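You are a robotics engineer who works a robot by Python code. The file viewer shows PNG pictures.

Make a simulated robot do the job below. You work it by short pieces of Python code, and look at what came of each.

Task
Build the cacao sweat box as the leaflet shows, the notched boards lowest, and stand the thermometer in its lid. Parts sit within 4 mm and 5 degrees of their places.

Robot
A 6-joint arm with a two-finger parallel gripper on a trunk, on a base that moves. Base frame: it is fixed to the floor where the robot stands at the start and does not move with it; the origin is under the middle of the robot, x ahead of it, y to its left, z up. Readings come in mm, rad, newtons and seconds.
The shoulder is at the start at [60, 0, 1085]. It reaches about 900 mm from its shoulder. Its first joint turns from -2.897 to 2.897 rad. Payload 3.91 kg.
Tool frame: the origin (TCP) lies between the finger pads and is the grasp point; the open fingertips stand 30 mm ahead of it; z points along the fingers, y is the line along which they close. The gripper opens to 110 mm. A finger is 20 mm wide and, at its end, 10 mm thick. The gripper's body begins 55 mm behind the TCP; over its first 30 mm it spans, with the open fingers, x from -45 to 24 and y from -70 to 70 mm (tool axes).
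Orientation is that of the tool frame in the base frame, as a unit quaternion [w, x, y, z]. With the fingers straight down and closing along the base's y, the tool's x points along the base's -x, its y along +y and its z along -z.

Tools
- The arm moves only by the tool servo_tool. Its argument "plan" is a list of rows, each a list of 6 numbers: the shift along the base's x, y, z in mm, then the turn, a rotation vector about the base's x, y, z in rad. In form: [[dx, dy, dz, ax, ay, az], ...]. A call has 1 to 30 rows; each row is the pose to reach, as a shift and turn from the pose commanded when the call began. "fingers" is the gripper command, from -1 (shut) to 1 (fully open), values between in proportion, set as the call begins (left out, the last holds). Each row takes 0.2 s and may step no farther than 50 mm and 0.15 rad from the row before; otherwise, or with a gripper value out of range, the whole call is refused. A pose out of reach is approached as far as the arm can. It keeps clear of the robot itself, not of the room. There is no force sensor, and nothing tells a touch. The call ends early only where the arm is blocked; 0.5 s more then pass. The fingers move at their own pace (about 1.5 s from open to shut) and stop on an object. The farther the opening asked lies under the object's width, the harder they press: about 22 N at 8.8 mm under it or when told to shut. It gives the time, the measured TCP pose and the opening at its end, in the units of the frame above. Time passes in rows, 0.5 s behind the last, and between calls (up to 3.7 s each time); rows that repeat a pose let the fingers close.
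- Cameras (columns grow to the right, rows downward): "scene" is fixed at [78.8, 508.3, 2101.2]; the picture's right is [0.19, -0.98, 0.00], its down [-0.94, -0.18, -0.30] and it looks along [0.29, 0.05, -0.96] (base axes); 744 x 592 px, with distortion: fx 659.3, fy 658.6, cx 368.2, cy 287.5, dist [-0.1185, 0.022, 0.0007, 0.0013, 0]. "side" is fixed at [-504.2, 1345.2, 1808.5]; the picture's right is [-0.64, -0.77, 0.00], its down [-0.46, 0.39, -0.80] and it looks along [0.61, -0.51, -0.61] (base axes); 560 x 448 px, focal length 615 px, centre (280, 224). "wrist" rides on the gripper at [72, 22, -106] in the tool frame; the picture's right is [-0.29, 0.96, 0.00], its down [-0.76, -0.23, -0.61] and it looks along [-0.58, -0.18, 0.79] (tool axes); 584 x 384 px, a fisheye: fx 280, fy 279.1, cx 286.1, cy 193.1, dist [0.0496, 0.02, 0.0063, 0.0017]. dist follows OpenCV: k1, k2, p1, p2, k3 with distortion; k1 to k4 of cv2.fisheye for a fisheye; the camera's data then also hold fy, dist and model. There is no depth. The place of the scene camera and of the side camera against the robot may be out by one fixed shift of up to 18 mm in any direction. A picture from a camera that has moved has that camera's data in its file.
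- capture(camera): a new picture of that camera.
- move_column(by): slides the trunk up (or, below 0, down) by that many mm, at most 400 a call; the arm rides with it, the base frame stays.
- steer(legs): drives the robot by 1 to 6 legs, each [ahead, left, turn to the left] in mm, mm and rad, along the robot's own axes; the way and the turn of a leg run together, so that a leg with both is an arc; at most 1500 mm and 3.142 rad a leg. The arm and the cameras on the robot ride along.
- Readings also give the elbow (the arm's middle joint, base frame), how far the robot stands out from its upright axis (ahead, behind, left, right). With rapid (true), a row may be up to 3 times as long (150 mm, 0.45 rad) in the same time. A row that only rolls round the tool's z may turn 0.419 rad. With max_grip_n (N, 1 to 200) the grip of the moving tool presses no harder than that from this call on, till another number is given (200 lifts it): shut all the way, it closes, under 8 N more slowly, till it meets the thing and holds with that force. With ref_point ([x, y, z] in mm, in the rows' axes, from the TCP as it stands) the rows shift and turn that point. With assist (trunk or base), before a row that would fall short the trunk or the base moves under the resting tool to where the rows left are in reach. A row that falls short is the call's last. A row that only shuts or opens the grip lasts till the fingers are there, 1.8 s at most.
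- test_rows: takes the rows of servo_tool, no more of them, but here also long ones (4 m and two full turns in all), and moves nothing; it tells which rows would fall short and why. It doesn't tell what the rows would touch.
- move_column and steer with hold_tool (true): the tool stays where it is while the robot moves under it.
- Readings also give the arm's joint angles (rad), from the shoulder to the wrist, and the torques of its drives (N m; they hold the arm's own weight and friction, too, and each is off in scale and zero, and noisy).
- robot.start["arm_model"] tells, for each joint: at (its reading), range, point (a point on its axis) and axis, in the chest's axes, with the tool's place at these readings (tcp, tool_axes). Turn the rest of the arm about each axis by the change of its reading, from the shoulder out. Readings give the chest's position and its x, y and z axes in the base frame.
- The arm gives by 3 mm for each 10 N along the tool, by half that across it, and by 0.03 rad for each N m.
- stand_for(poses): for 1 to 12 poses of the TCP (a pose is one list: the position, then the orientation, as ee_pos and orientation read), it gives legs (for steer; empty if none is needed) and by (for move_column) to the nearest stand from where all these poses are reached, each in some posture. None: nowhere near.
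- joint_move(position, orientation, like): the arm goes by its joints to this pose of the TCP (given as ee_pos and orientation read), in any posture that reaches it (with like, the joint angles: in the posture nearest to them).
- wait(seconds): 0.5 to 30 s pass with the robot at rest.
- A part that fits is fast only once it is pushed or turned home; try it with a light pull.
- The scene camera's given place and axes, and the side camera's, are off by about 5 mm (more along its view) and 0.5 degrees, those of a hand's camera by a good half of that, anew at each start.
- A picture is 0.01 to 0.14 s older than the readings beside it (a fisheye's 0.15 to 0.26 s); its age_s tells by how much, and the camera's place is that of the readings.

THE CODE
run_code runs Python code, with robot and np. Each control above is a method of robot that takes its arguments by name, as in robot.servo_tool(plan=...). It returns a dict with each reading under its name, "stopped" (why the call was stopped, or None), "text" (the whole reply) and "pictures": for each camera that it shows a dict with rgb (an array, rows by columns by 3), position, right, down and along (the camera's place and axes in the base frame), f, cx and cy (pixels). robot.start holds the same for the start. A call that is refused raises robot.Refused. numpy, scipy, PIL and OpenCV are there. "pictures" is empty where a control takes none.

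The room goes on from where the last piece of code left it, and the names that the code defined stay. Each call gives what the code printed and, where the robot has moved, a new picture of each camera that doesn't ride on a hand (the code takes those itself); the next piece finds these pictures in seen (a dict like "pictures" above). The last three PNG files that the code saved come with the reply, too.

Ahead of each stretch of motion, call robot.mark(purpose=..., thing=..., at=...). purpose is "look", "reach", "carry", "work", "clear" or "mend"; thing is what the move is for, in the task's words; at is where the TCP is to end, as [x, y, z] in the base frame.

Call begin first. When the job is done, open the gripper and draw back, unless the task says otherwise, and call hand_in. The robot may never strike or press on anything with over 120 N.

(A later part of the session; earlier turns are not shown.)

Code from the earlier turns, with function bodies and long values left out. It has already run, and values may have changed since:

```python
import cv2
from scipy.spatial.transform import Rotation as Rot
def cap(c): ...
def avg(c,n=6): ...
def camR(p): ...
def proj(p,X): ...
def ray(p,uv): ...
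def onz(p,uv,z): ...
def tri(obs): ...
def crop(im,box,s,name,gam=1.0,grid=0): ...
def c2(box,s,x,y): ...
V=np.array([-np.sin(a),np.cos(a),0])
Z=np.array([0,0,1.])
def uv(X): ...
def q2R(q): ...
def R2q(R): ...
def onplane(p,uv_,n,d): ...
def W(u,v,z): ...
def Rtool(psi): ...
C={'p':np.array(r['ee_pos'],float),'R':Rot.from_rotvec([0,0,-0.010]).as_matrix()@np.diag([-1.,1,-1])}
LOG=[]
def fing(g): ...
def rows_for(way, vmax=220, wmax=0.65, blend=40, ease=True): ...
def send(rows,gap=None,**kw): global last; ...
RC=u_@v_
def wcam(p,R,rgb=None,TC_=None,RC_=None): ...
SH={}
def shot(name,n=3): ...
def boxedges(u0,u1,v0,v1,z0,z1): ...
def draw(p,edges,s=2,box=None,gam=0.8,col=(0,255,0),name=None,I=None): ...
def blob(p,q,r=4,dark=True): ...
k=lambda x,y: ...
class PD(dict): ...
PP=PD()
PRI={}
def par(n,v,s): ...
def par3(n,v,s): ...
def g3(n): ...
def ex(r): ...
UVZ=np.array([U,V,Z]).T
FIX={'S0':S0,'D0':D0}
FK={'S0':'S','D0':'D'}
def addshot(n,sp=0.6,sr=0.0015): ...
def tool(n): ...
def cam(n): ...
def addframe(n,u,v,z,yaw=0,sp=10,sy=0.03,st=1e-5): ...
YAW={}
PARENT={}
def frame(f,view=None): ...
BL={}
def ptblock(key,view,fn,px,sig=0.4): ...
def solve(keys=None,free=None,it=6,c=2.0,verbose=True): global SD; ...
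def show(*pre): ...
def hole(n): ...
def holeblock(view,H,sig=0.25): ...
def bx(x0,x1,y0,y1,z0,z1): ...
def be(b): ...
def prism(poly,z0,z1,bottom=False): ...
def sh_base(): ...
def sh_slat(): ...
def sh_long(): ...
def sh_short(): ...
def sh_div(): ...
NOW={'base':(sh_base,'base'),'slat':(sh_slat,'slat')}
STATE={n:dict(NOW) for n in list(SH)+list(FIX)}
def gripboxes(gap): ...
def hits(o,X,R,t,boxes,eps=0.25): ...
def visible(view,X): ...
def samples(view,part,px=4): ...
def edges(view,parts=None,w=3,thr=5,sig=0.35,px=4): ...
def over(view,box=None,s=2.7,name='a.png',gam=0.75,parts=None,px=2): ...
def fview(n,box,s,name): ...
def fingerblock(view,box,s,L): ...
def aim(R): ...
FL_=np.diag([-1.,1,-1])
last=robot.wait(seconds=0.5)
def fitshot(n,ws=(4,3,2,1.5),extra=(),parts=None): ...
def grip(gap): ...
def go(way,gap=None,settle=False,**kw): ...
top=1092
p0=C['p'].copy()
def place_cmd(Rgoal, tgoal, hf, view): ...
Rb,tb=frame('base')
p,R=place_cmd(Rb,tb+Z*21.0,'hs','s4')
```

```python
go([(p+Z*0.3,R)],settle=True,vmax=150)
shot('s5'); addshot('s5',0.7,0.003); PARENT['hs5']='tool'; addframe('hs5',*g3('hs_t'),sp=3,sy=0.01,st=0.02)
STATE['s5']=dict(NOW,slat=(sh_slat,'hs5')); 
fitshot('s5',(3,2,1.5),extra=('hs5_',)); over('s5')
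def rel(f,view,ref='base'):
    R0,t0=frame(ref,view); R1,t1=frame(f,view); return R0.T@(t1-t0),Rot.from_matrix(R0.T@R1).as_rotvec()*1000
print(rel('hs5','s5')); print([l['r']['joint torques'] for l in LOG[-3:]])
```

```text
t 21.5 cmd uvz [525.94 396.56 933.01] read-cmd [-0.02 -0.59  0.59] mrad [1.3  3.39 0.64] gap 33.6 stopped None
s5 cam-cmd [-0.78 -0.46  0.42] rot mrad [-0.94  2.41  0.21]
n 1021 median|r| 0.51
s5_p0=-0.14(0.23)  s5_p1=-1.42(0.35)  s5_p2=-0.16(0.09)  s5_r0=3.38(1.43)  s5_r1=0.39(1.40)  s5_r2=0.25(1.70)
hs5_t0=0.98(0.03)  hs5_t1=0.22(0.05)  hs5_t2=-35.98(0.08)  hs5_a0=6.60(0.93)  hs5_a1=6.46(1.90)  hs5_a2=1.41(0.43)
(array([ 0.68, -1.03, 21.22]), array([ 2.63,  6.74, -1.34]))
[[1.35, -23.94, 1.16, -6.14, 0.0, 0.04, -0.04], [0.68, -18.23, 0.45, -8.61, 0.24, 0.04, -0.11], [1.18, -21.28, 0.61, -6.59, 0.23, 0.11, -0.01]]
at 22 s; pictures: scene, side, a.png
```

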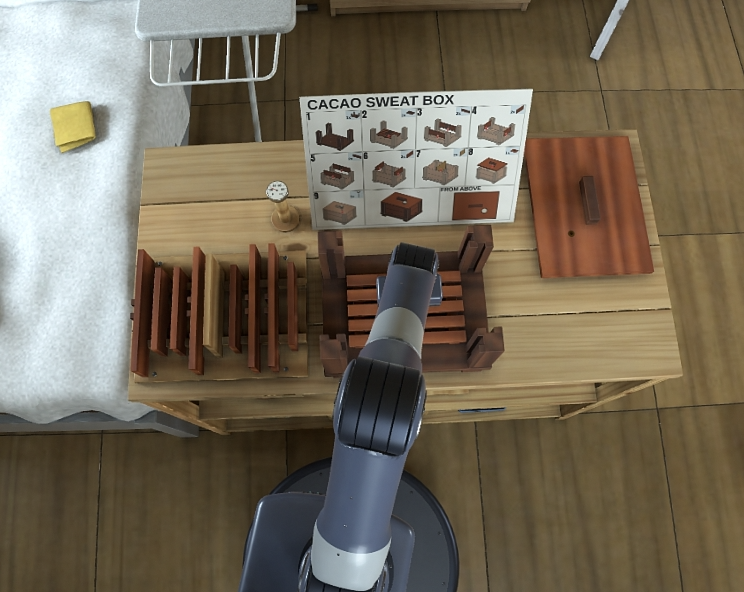

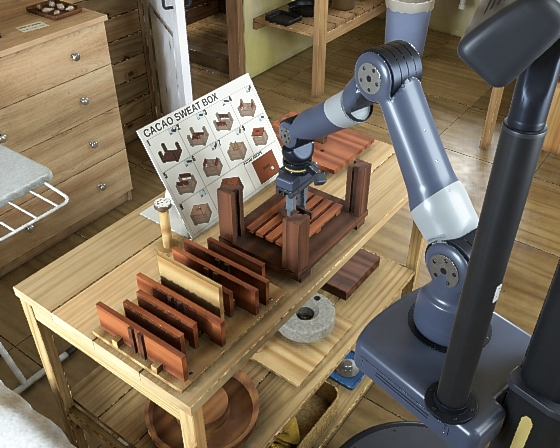

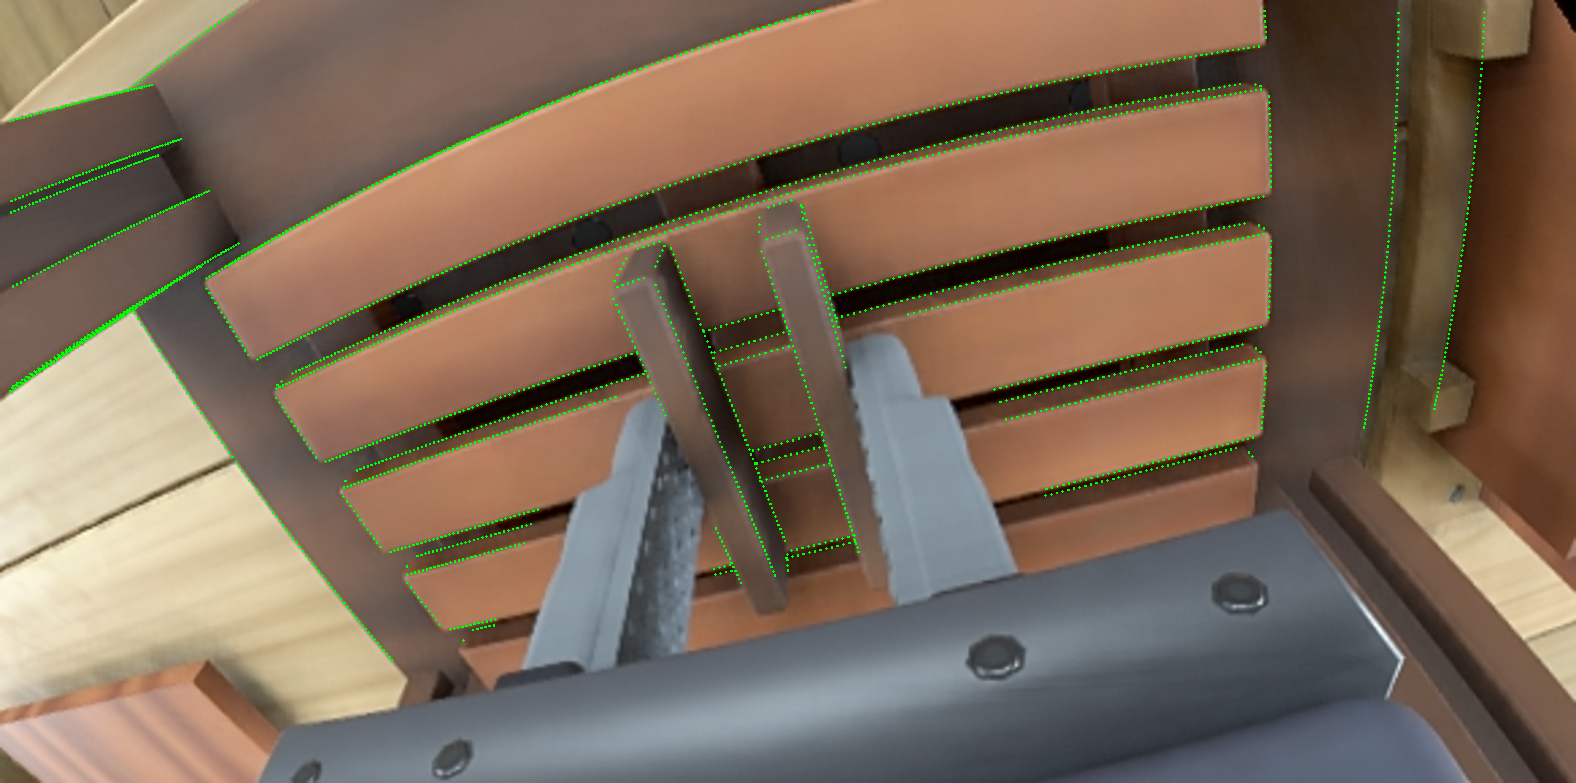

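```python
for v_ in ('s4','s5'): edges(v_,w=1.5)
solve(it=3); show('base','k8','k4'); print(rel('hs5','s5'))
CT=cam('b1'); Rt_,pt_=tool('b1'); CT['position']=Rt_.T@(CT['position']-pt_); CT['right'],CT['down'],CT['along']=camR(CT)@Rt_
print(onplane(CT,[c2((100,90),3.4,*q) for q in [(970,66),(1030,56),(1085,124),(1162,124),(1205,190),(1310,318),(1340,314),(1408,385),(300,254),(265,263),(207,362),(175,378),(65,585)]],[1,0,0],10))
def leave(way,gap,hold=2,settle=True,**kw):
    rows=rows_for(way,**kw)
    if settle: prev=rows[-2]; end=rows[-1].copy(); rows=np.vstack([rows[:-1],end-(end-prev)*0.15,end,end])
    return send(np.vstack([np.zeros((hold,6)),rows]),gap)
def grasp_pose(f,d,up=5,side=0):
    R,t=frame(f); yaw=np.arctan2(R[1,0],R[0,0]); R=ex([0,0,yaw]); return t+R@np.array([-d,side,up]),R@FL_
g,Rg=grasp_pose('k8',33)
t_,a_=rel('hs5','s5'); PARENT['slatB']='base'; addframe('slatB',t_[0],t_[1],20.5,sp=2,sy=0.02); NOW['slat']=(sh_slat,'slatB')
robot.mark(purpose='clear',thing='slatted floor of the sweat box',at=(C['p']+Z*40).tolist())
p0=C['p'].copy()
leave([(p0+Z*35,C['R'])],gap=46,settle=False)
robot.mark(purpose='reach',thing='first notched long board',at=g.tolist())
go([(np.r_[p0[:2],1015]+V*40,C['R'],50),(np.r_[g[:2],1015]-V*20,aim(Rg),40),(np.r_[g[:2],985],aim(Rg))],gap=22,settle=True)
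shot('g8'); addshot('g8',0.7,0.003); STATE['g8']=dict(NOW)
fitshot('g8',(3,2,1.5)); over('g8')
```

```text
n 7544 median|r| 0.41
base_t0=526.08(0.58)  base_t1=396.76(0.50)  base_t2=875.71(0.87)  base_a2=-0.99(1.94)
k8_t0=540.93(0.92)  k8_t1=650.46(0.87)  k8_t2=919.98(0.86)  k8_a0=2.36(4.51)  k8_a1=-2.51(2.44)  k8_a2=-0.07(2.36)
k4_t0=540.95(1.13)  k4_t1=798.16(1.14)  k4_t2=920.23(0.96)  k4_a0=-0.74(6.08)  k4_a1=1.64(4.54)  k4_a2=-2.29(2.60)
(array([ 0.82, -0.9 , 21.12]), array([ 0.96,  6.59, -1.82]))
[[ 10.    56.54  29.24]
 [ 10.    65.83  27.82]
 [ 10.    64.29   3.3 ]
 [ 10.    73.24  -1.22]
 [ 10.    70.46 -17.81]
 [ 10.    69.05 -42.34]
 [ 10.    72.11 -42.91]
 [ 10.    72.49 -53.68]
 [ 10.   -56.13  28.93]
 [ 10.   -63.71  29.9 ]
 [ 10.   -64.45   2.2 ]
 [ 10.   -69.9    0.3 ]
 [ 10.   -69.99 -40.21]]
t 23.1 cmd uvz [525.94 396.56 968.01] read-cmd [-0.75  0.71  1.59] mrad [1.07 1.41 0.65] gap 45.6 stopped None
t 25.4 cmd uvz [507.93 650.46 985.  ] read-cmd [-1.02  0.38  0.7 ] mrad [-3.8   3.55  4.81] gap 21.5 stopped None
g8 cam-cmd [-2.73 -0.46  1.3 ] rot mrad [-6.66  3.91  3.09]
n 892 median|r| 1.0
g8_p0=-1.18(0.09)  g8_p1=-0.98(0.08)  g8_p2=0.11(0.07)  g8_r0=-9.00(0.37)  g8_r1=-6.17(0.83)  g8_r2=1.21(0.36)
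at 25 s; pictures: scene, side, a.png
```

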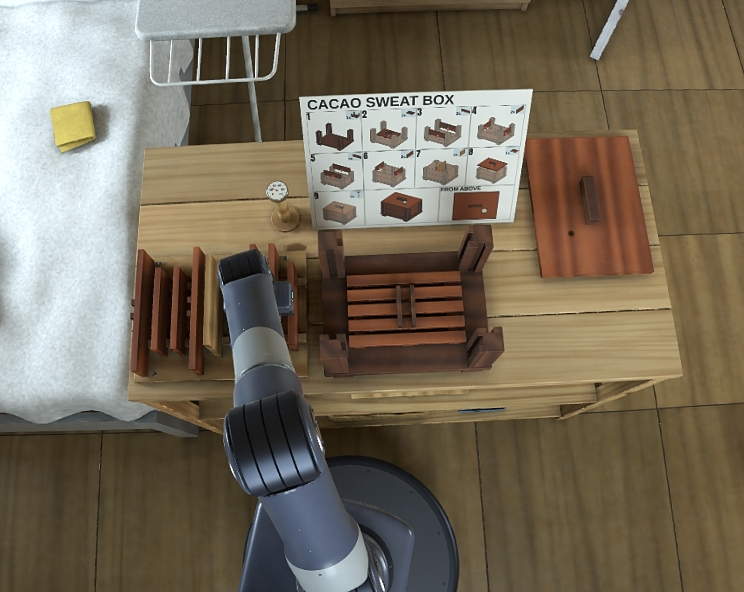

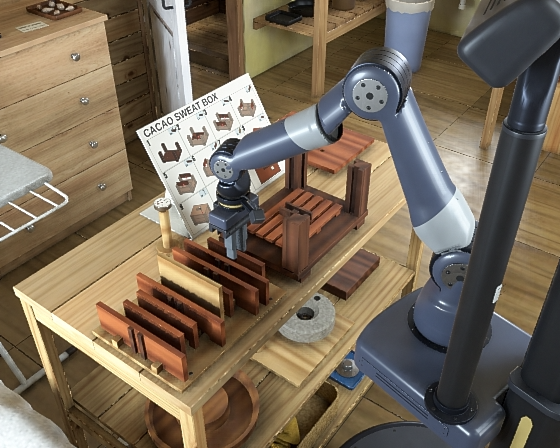

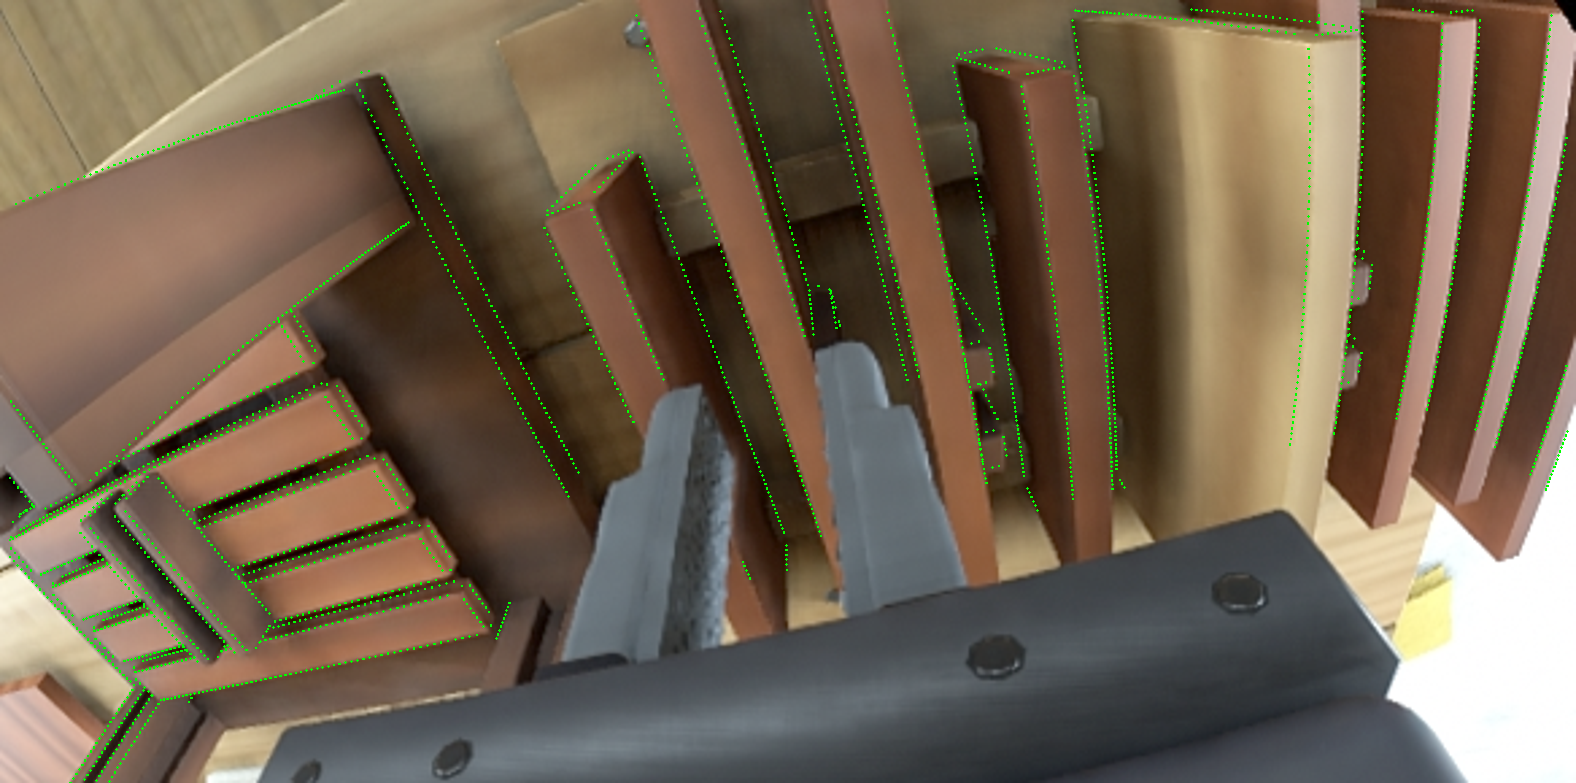

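```python
def addshot(n,sp=0.7,sr=0.002):
    s=SH[n]; r1=uv(Rot.from_matrix(s['rR']@s['R'].T).as_rotvec()); r2=uv(Rot.from_matrix(camR(s['raw']).T@RC@s['R'].T).as_rotvec())
    par3(n+'_p',0.35*uv(s['rp']-s['p']),sp); par3(n+'_r',(r1+r2)/2,sr)
for n in ('s3','s4','s5','g8'):
    keep=(g3(n+'_p'),g3(n+'_r')+g3('gR')); addshot(n)
    if n!='g8':
        for i in range(3): PP[n+'_p%d'%i]=keep[0][i]; PP[n+'_r%d'%i]=keep[1][i]
for n in ('r1','b1','s1','s2'):
    keep=(g3(n+'_p'),g3(n+'_r')+g3('gR')); addshot(n,4,0.004)
    for i in range(3): PP[n+'_p%d'%i]=keep[0][i]; PP[n+'_r%d'%i]=keep[1][i]
par3('gR',[0,0,0],1e-5)
for kk in [q for q in BL if q[1]=='g8']: del BL[kk]
solve(it=3)
fitshot('g8',(4,3,3,2),extra=('slatB_',))
for w in (2,1.5):
    for v_ in ('g8','r1','b1','s4','S0','D0'): edges(v_,w=w)
    solve(it=3)
show('base','m','r1','b1','s1','s3','s4','s5','g8','slatB','L','V','B','k8','k4'); over('g8')
```

```text
n 7544 median|r| 0.41
n 1054 median|r| 0.54
g8_p0=-2.04(0.06)  g8_p1=-1.99(0.05)  g8_p2=0.57(0.07)  g8_r0=-6.98(0.43)  g8_r1=3.90(0.78)  g8_r2=3.67(0.25)
slatB_t0=0.25(0.22)  slatB_t1=-6.33(0.42)  slatB_t2=18.82(0.41)  slatB_a2=-1.08(1.34)
n 8496 median|r| 0.43
n 8516 median|r| 0.42
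base_t0=526.86(0.50)  base_t1=397.17(0.39)  base_t2=875.70(0.82)  base_a2=-3.00(1.31)
mT0=-1.36(0.35)  mT1=-0.79(0.20)  mT2=0.91(0.70)  mR0=4.85(0.90)  mR1=-2.13(1.04)  mR2=-6.04(1.33)
r1_p0=-0.79(0.70)  r1_p1=0.92(0.71)  r1_p2=-1.54(0.54)  r1_r0=3.34(1.16)  r1_r1=3.01(1.79)  r1_r2=-2.93(1.07)
b1_p0=0.43(0.40)  b1_p1=0.24(0.44)  b1_p2=-2.13(0.43)  b1_r0=0.99(1.09)  b1_r1=2.18(1.30)  b1_r2=-2.73(0.99)
s1_p0=1.98(0.54)  s1_p1=-0.36(0.62)  s1_p2=-0.14(0.52)  s1_r0=0.69(1.56)  s1_r1=3.18(1.43)  s1_r2=-2.64(1.13)
s3_p0=0.66(0.52)  s3_p1=0.45(0.58)  s3_p2=0.30(0.42)  s3_r0=-4.88(1.11)  s3_r1=0.70(1.47)  s3_r2=-2.47(1.10)
s4_p0=-0.43(0.39)  s4_p1=0.39(0.44)  s4_p2=0.77(0.42)  s4_r0=-2.24(1.24)  s4_r1=1.95(1.37)  s4_r2=-1.45(1.04)
s5_p0=0.31(0.39)  s5_p1=-0.37(0.44)  s5_p2=0.10(0.39)  s5_r0=1.09(1.57)  s5_r1=2.81(1.44)  s5_r2=-0.75(1.54)
g8_p0=-1.20(0.49)  g8_p1=-0.81(0.54)  g8_p2=0.40(0.38)  g8_r0=-6.54(1.09)  g8_r1=3.48(1.22)  g8_r2=3.30(1.01)
slatB_t0=-0.09(0.27)  slatB_t1=-5.71(0.64)  slatB_t2=19.29(0.55)  slatB_a2=-1.04(1.45)
LL=120.18(0.29)  Lt=12.14(0.05)  Lh=68.79(0.31)  Ls=80.25(0.24)  Lcg=7.67(0.30)  Lcw=11.49(0.39)  Lcd=6.53(0.20)  Lct=0.13(0.38)
Vl=86.47(0.25)  Vt=11.31(0.20)  Vh=117.27(1.11)
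Bgu=95.12(0.18)  Bgv=135.29(0.23)  Blo=14.46(0.10)  Bli=14.77(0.11)  Bgw=13.98(0.10)  Bgd=8.84(0.20)  BH=139.64(0.31)  Bpu=119.48(0.21)  Bpv=159.89(0.27)  Bpt=15.94(0.16)
k8_t0=542.19(0.68)  k8_t1=651.27(0.54)  k8_t2=920.14(0.82)  k8_a0=-0.77(2.64)  k8_a1=-3.34(2.35)  k8_a2=-2.69(1.66)
k4_t0=542.58(0.78)  k4_t1=799.27(0.73)  k4_t2=920.25(0.88)  k4_a0=-0.82(5.99)  k4_a1=0.46(4.06)  k4_a2=-3.97(2.17)
at 25 s; pictures: a.png
```

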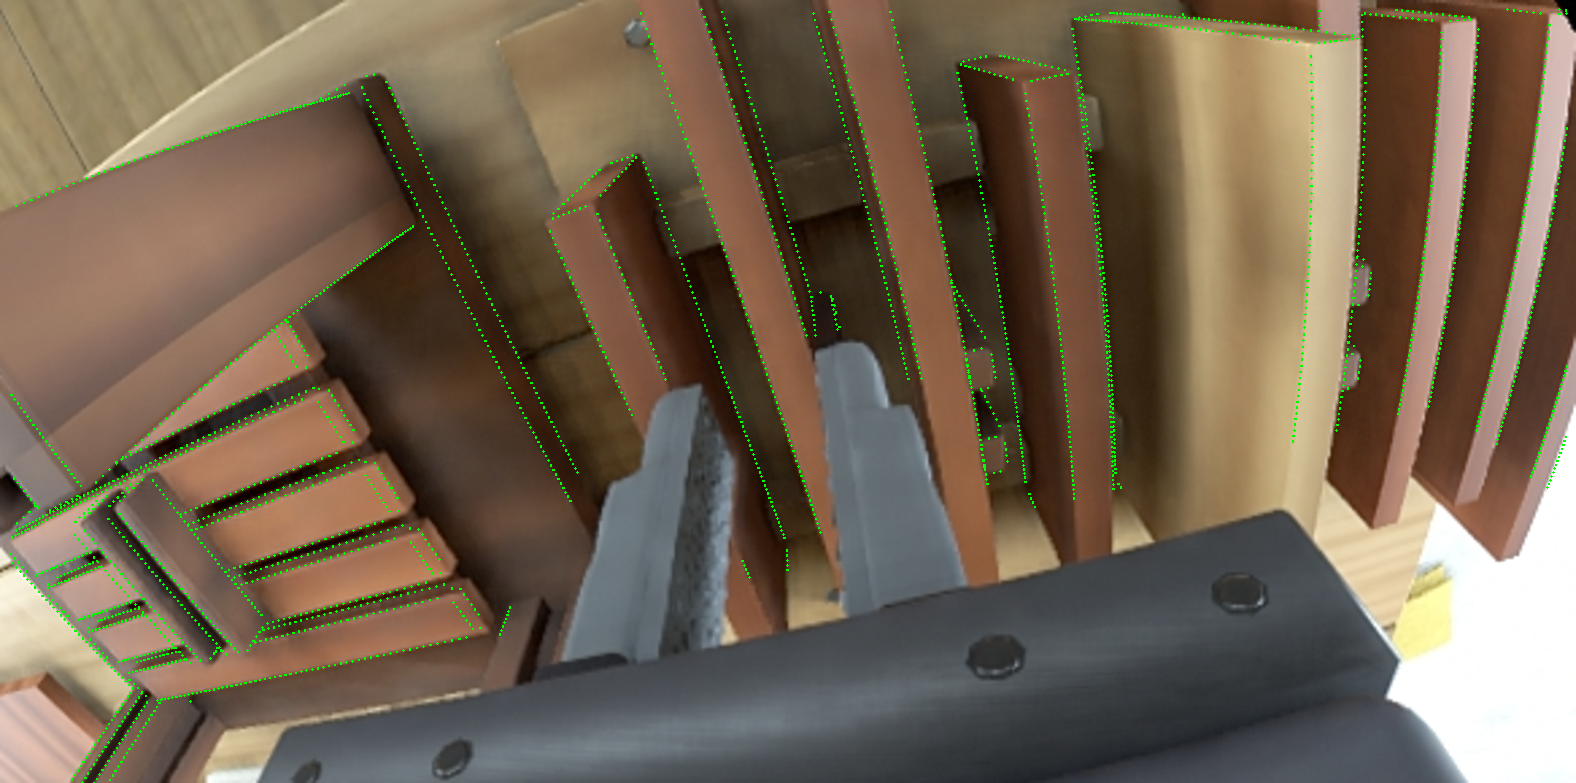

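```python
PP['slatB_t0']=0.8; PP['slatB_t1']=-0.9; PP['slatB_t2']=20.3
for w in (1.5,1.5):
    edges('g8',w=w); solve(it=2)
show('slatB','g8','k8'); over('g8')
def tool_cmd(pg,Rg,view):
    # commanded pose that brings the real tool to (pg,Rg), going by the error seen in 'view'
    R,p=tool(view); s=SH[view]; return pg+(s['p']-p), Rg@R.T@s['R']
g,Rg=grasp_pose('k8',33); p,R=tool_cmd(g,Rg,'g8'); print(uv(p),uv(Rot.from_matrix(R@C['R'].T).as_rotvec())*1000)
go([(p+Z*35,R),(p,R)],vmax=130)
grip(0)
shot('h8'); addshot('h8'); STATE['h8']=dict(NOW); PARENT['H8']='tool'; addframe('H8',33,0,-5,sp=2,sy=0.01,st=0.01); STATE['h8']['k8']=(sh_long,'H8')
fitshot('h8',(3,2,1.5),extra=('H8_',)); over('h8',name='b.png'); print(rel('H8','h8','k8'))
```

```text
n 8530 median|r| 0.42
n 8577 median|r| 0.42
slatB_t0=0.26(0.25)  slatB_t1=-0.08(0.59)  slatB_t2=18.82(0.49)  slatB_a2=-0.12(1.30)
g8_p0=-1.19(0.49)  g8_p1=-0.81(0.54)  g8_p2=0.39(0.38)  g8_r0=-7.18(1.00)  g8_r1=3.55(1.21)  g8_r2=3.34(1.01)
k8_t0=542.16(0.68)  k8_t1=651.22(0.54)  k8_t2=920.16(0.82)  k8_a0=-1.45(2.61)  k8_a1=-3.28(2.35)  k8_a2=-2.65(1.66)
[510.35 652.12 924.77] [ 5.38 -0.25 -7.36]
t 26.7 cmd uvz [510.35 652.12 924.77] read-cmd [-0.56  1.33 -0.57] mrad [-0.97  4.87  2.03] gap 21.5 stopped None
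t 27.5 cmd uvz [510.35 652.12 924.77] read-cmd [-0.34  0.97  0.83] mrad [-5.41  1.36  4.23] gap 11.5 stopped None
h8 cam-cmd [-1.8   0.9   0.43] rot mrad [-5.65  4.84  2.9 ]
n 816 median|r| 0.5
h8_p0=-0.11(0.03)  h8_p1=-0.03(0.03)  h8_p2=-0.96(0.06)  h8_r0=-5.02(0.43)  h8_r1=4.24(0.82)  h8_r2=2.76(0.21)
H8_t0=33.00(2.00)  H8_t1=-0.12(0.26)  H8_t2=-4.79(0.97)  H8_a0=-10.16(2.69)  H8_a1=2.05(9.05)  H8_a2=-2.38(2.57)
(array([ 1.07,  0.65, -1.17]), array([-6.59,  6.  , -2.97]))
at 28 s; pictures: scene, side, a.png, b.png
```

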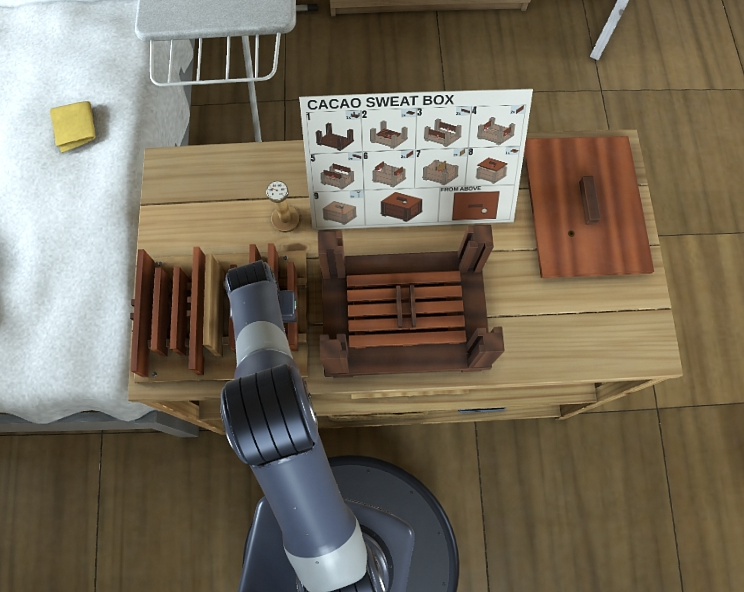

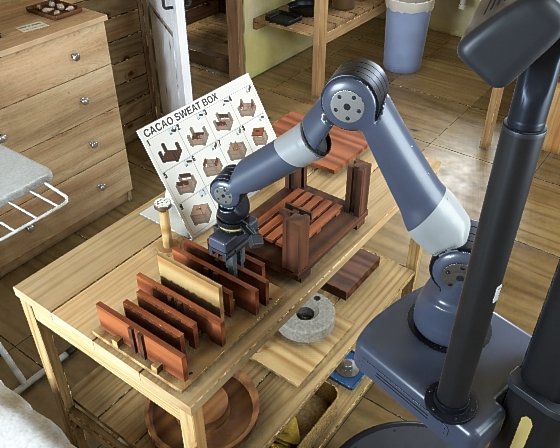

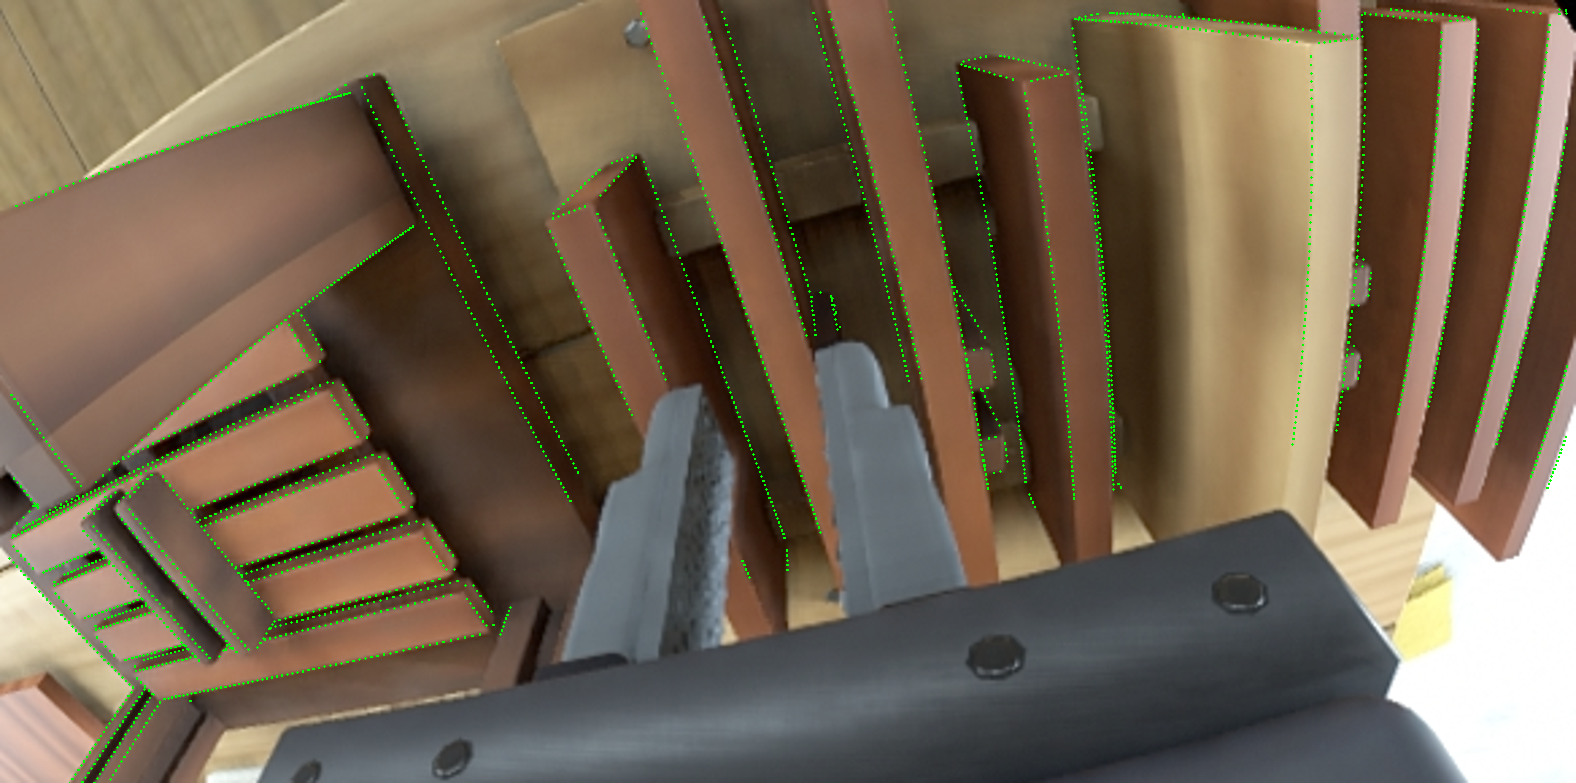

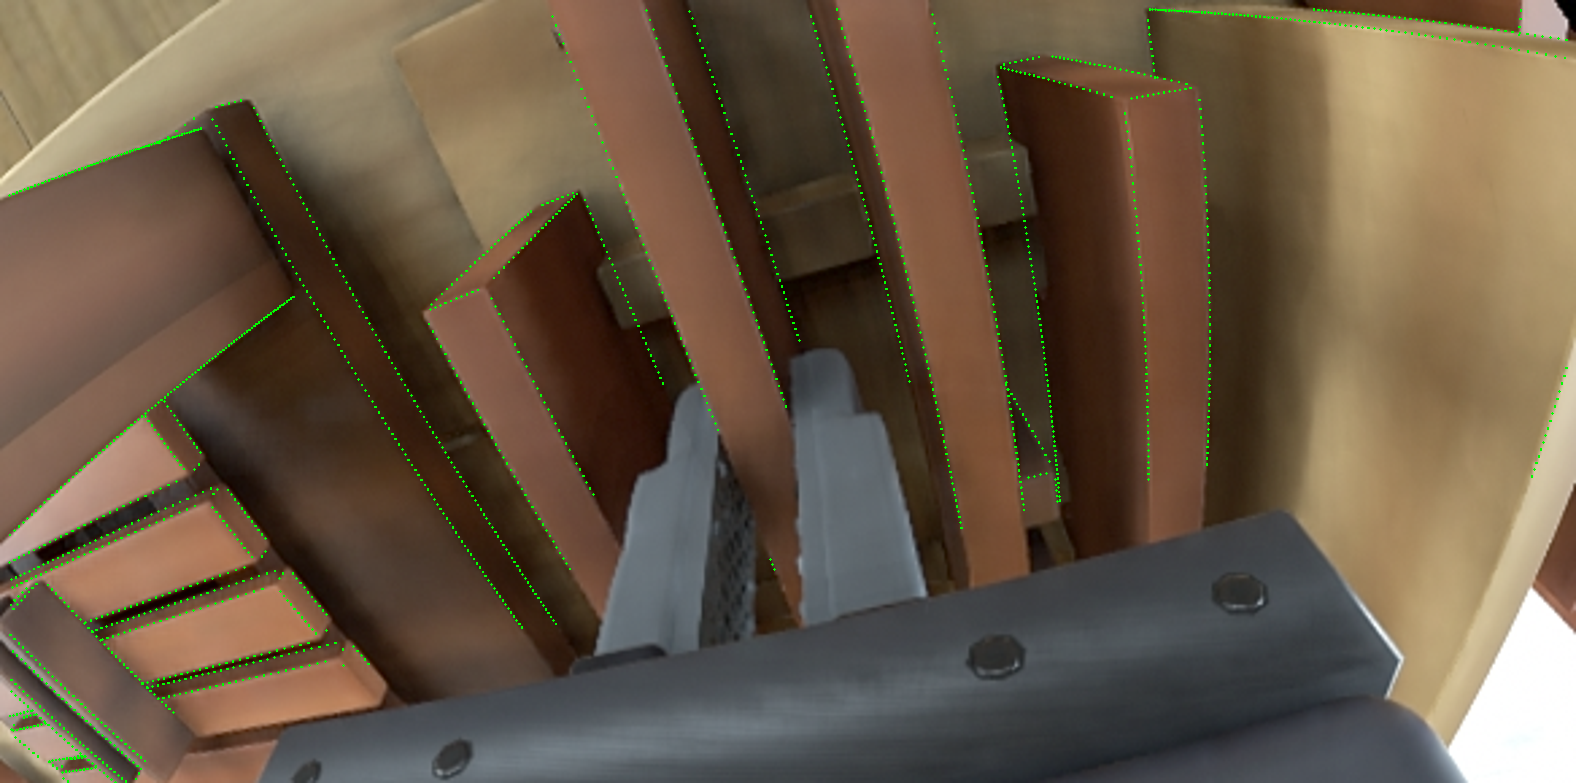

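```python
TV={}
_frame_old=frame
def frame(f,view=None):
    if f=='tool': return tool(TV.get(view,view))
    R=ex(g3(f+'_a'))@ex([0,0,YAW[f]]); t=g3(f+'_t'); pa=PARENT.get(f)
    if pa is None: return UVZ@R,UVZ@t
    R0,t0=frame(pa,view)
    if pa=='tool': R0=R0@FL_
    return R0@R,t0+R0@t
def segdist(o,X,a,b):
    s=np.linspace(0,1,14); Q=a+(b-a)*s[:,None]; d=X-o; L=np.linalg.norm(d,axis=1); d=d/L[:,None]
    t=np.clip((Q-o)@d.T,0,L[None]); return np.linalg.norm(o+t[...,None]*d[None]-Q[:,None],axis=-1).min(0)
def visible(view,X):
    c=cam(view); q=proj(c,X); h,w=c['rgb'].shape[:2]; o=c['position']
    ok=(q[:,0]>3)&(q[:,0]<w-4)&(q[:,1]>3)&(q[:,1]<h-4)&((X-o)@c['along']>0)
    for sh,f in STATE[view].values(): ok&=~hits(o,X,*frame(f,view),sh()[1])
    if view in SH:
        R,p=tool(view); hh=SH[view]['gap']/2; B=[]
        for s in(1,-1): B+=[bx(-11,11,s*(hh-.3),s*(hh+12),0,31),bx(-11,11,s*(hh-.3),s*(hh+19.5),-55,3)]
        ok&=~hits(o,X,R,p,B,0); ok&=~BODY[np.clip(q[:,1],0,h-1).astype(int),np.clip(q[:,0],0,w-1).astype(int)]
    elif view in TV:
        n=TV[view]; R,p=tool(n); ok&=~hits(o,X,R,p,gripboxes(SH[n]['gap'])+[bx(20,100,-10,50,-140,-80)],0)
        e,sh_=SH[n]['elbow'],SH[n]['sh']; wr=p-R[:,2]*205
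        for a,b,r in[(wr,p-R[:,2]*130,62),(wr,e,75),(e,sh_,85),(sh_,sh_-Z*300,110)]: ok&=segdist(o,X,a,b)>r
    return ok
BODY=np.zeros((384,584),np.uint8); cv2.fillPoly(BODY,[np.array([(70,384),(85,300),(102,264),(150,250),(300,220),(476,184),(524,243),(520,256),(584,330),(584,384)])],1)
cv2.fillPoly(BODY,[np.array([(560,0),(584,0),(584,35)])],1); BODY=BODY>0
def snap(n,state,fixed=True,sp=0.7):
    shot(n); addshot(n,sp); STATE[n]=dict(state); SH[n]['elbow']=np.array(last['elbow']); x,y,hd=last['robot x, y, heading']
    SH[n]['sh']=np.array([x+60*np.cos(hd),y+60*np.sin(hd),last['chest position'][2]])
    if fixed:
        for c,K in(('scene','S'),('side','D')):
            FIX[n+K]=avg(c,4); FK[n+K]=K; TV[n+K]=n; STATE[n+K]=dict(state)
def hold(hf,rack,view):
    # place in the hand, from where the part stood when it was gripped
    R,p=tool(view); R=R@FL_; R1,t1=frame(rack); t=R.T@(t1-p); a=Rot.from_matrix(R.T@R1).as_rotvec()
    PARENT[hf]='tool'; YAW[hf]=0; par3(hf+'_t',[t[0],0,t[2]],[0.5,0.2,0.7]); par3(hf+'_a',[0,a[1],0],[0.004,0.012,0.003]); print(hf,t,a*1000)
for kk in [q for q in BL if q[1]=='h8']: del BL[kk]
STATE['h8']['k8']=(sh_long,'k8'); fitshot('h8',(2,1.5),parts=[q for q in NOW if q!='k8'])
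hold('H8','k8','h8'); del NOW['k8']
def slot(kind,s,ztop):
    Rb,tb=frame('base')
    if kind=='long': return Rb@ex([0,0,s*np.pi/2]), tb+Rb@np.array([s*PP['Bgu'],0,ztop])
    return Rb, tb+Rb@np.array([0,s*PP['Bgv'],ztop])
def nominal_cmd(Rg,tg,hf):
    Rh=ex(g3(hf+'_a')); R=Rg@Rh.T; return tg-R@g3(hf+'_t'), R@FL_
Rg,tg=slot('long',1,PP['BH']+PP['Lh']+7); p,R=nominal_cmd(Rg,tg,'H8'); print(uv(p))
robot.mark(purpose='carry',thing='first notched long board',at=(p-Z*(PP['BH']+7)).tolist())
p0=C['p'].copy()
go([(np.r_[p0[:2],p[2]+14],C['R'],35),(p+Z*10,R,25),(p,R)],settle=True)
snap('a8',dict(NOW,k8=(sh_long,'H8')))
over('a8'); over('a8S',(290,180,540,390),6,'b.png'); over('a8D',(190,90,400,290),7,'c.png')
```

```text
n 948 median|r| 0.54
h8_p0=-0.11(0.03)  h8_p1=-0.03(0.03)  h8_p2=-0.90(0.05)  h8_r0=-4.55(0.36)  h8_r1=3.79(0.73)  h8_r2=3.05(0.18)
H8 [31.92 -0.78 -3.71] [-4.04 -3.49  0.32]
[ 621.86  364.97 1095.01]
t 32.0 cmd uvz [ 621.86  364.97 1095.01] read-cmd [ 0.15  1.47 -0.91] mrad [3.82 2.81 6.43] gap 11.5 stopped None
a8 cam-cmd [-1.83  0.95  0.64] rot mrad [ 2.08 -0.19  5.45]
at 32 s; pictures: scene, side, a.png, b.png, c.png
```

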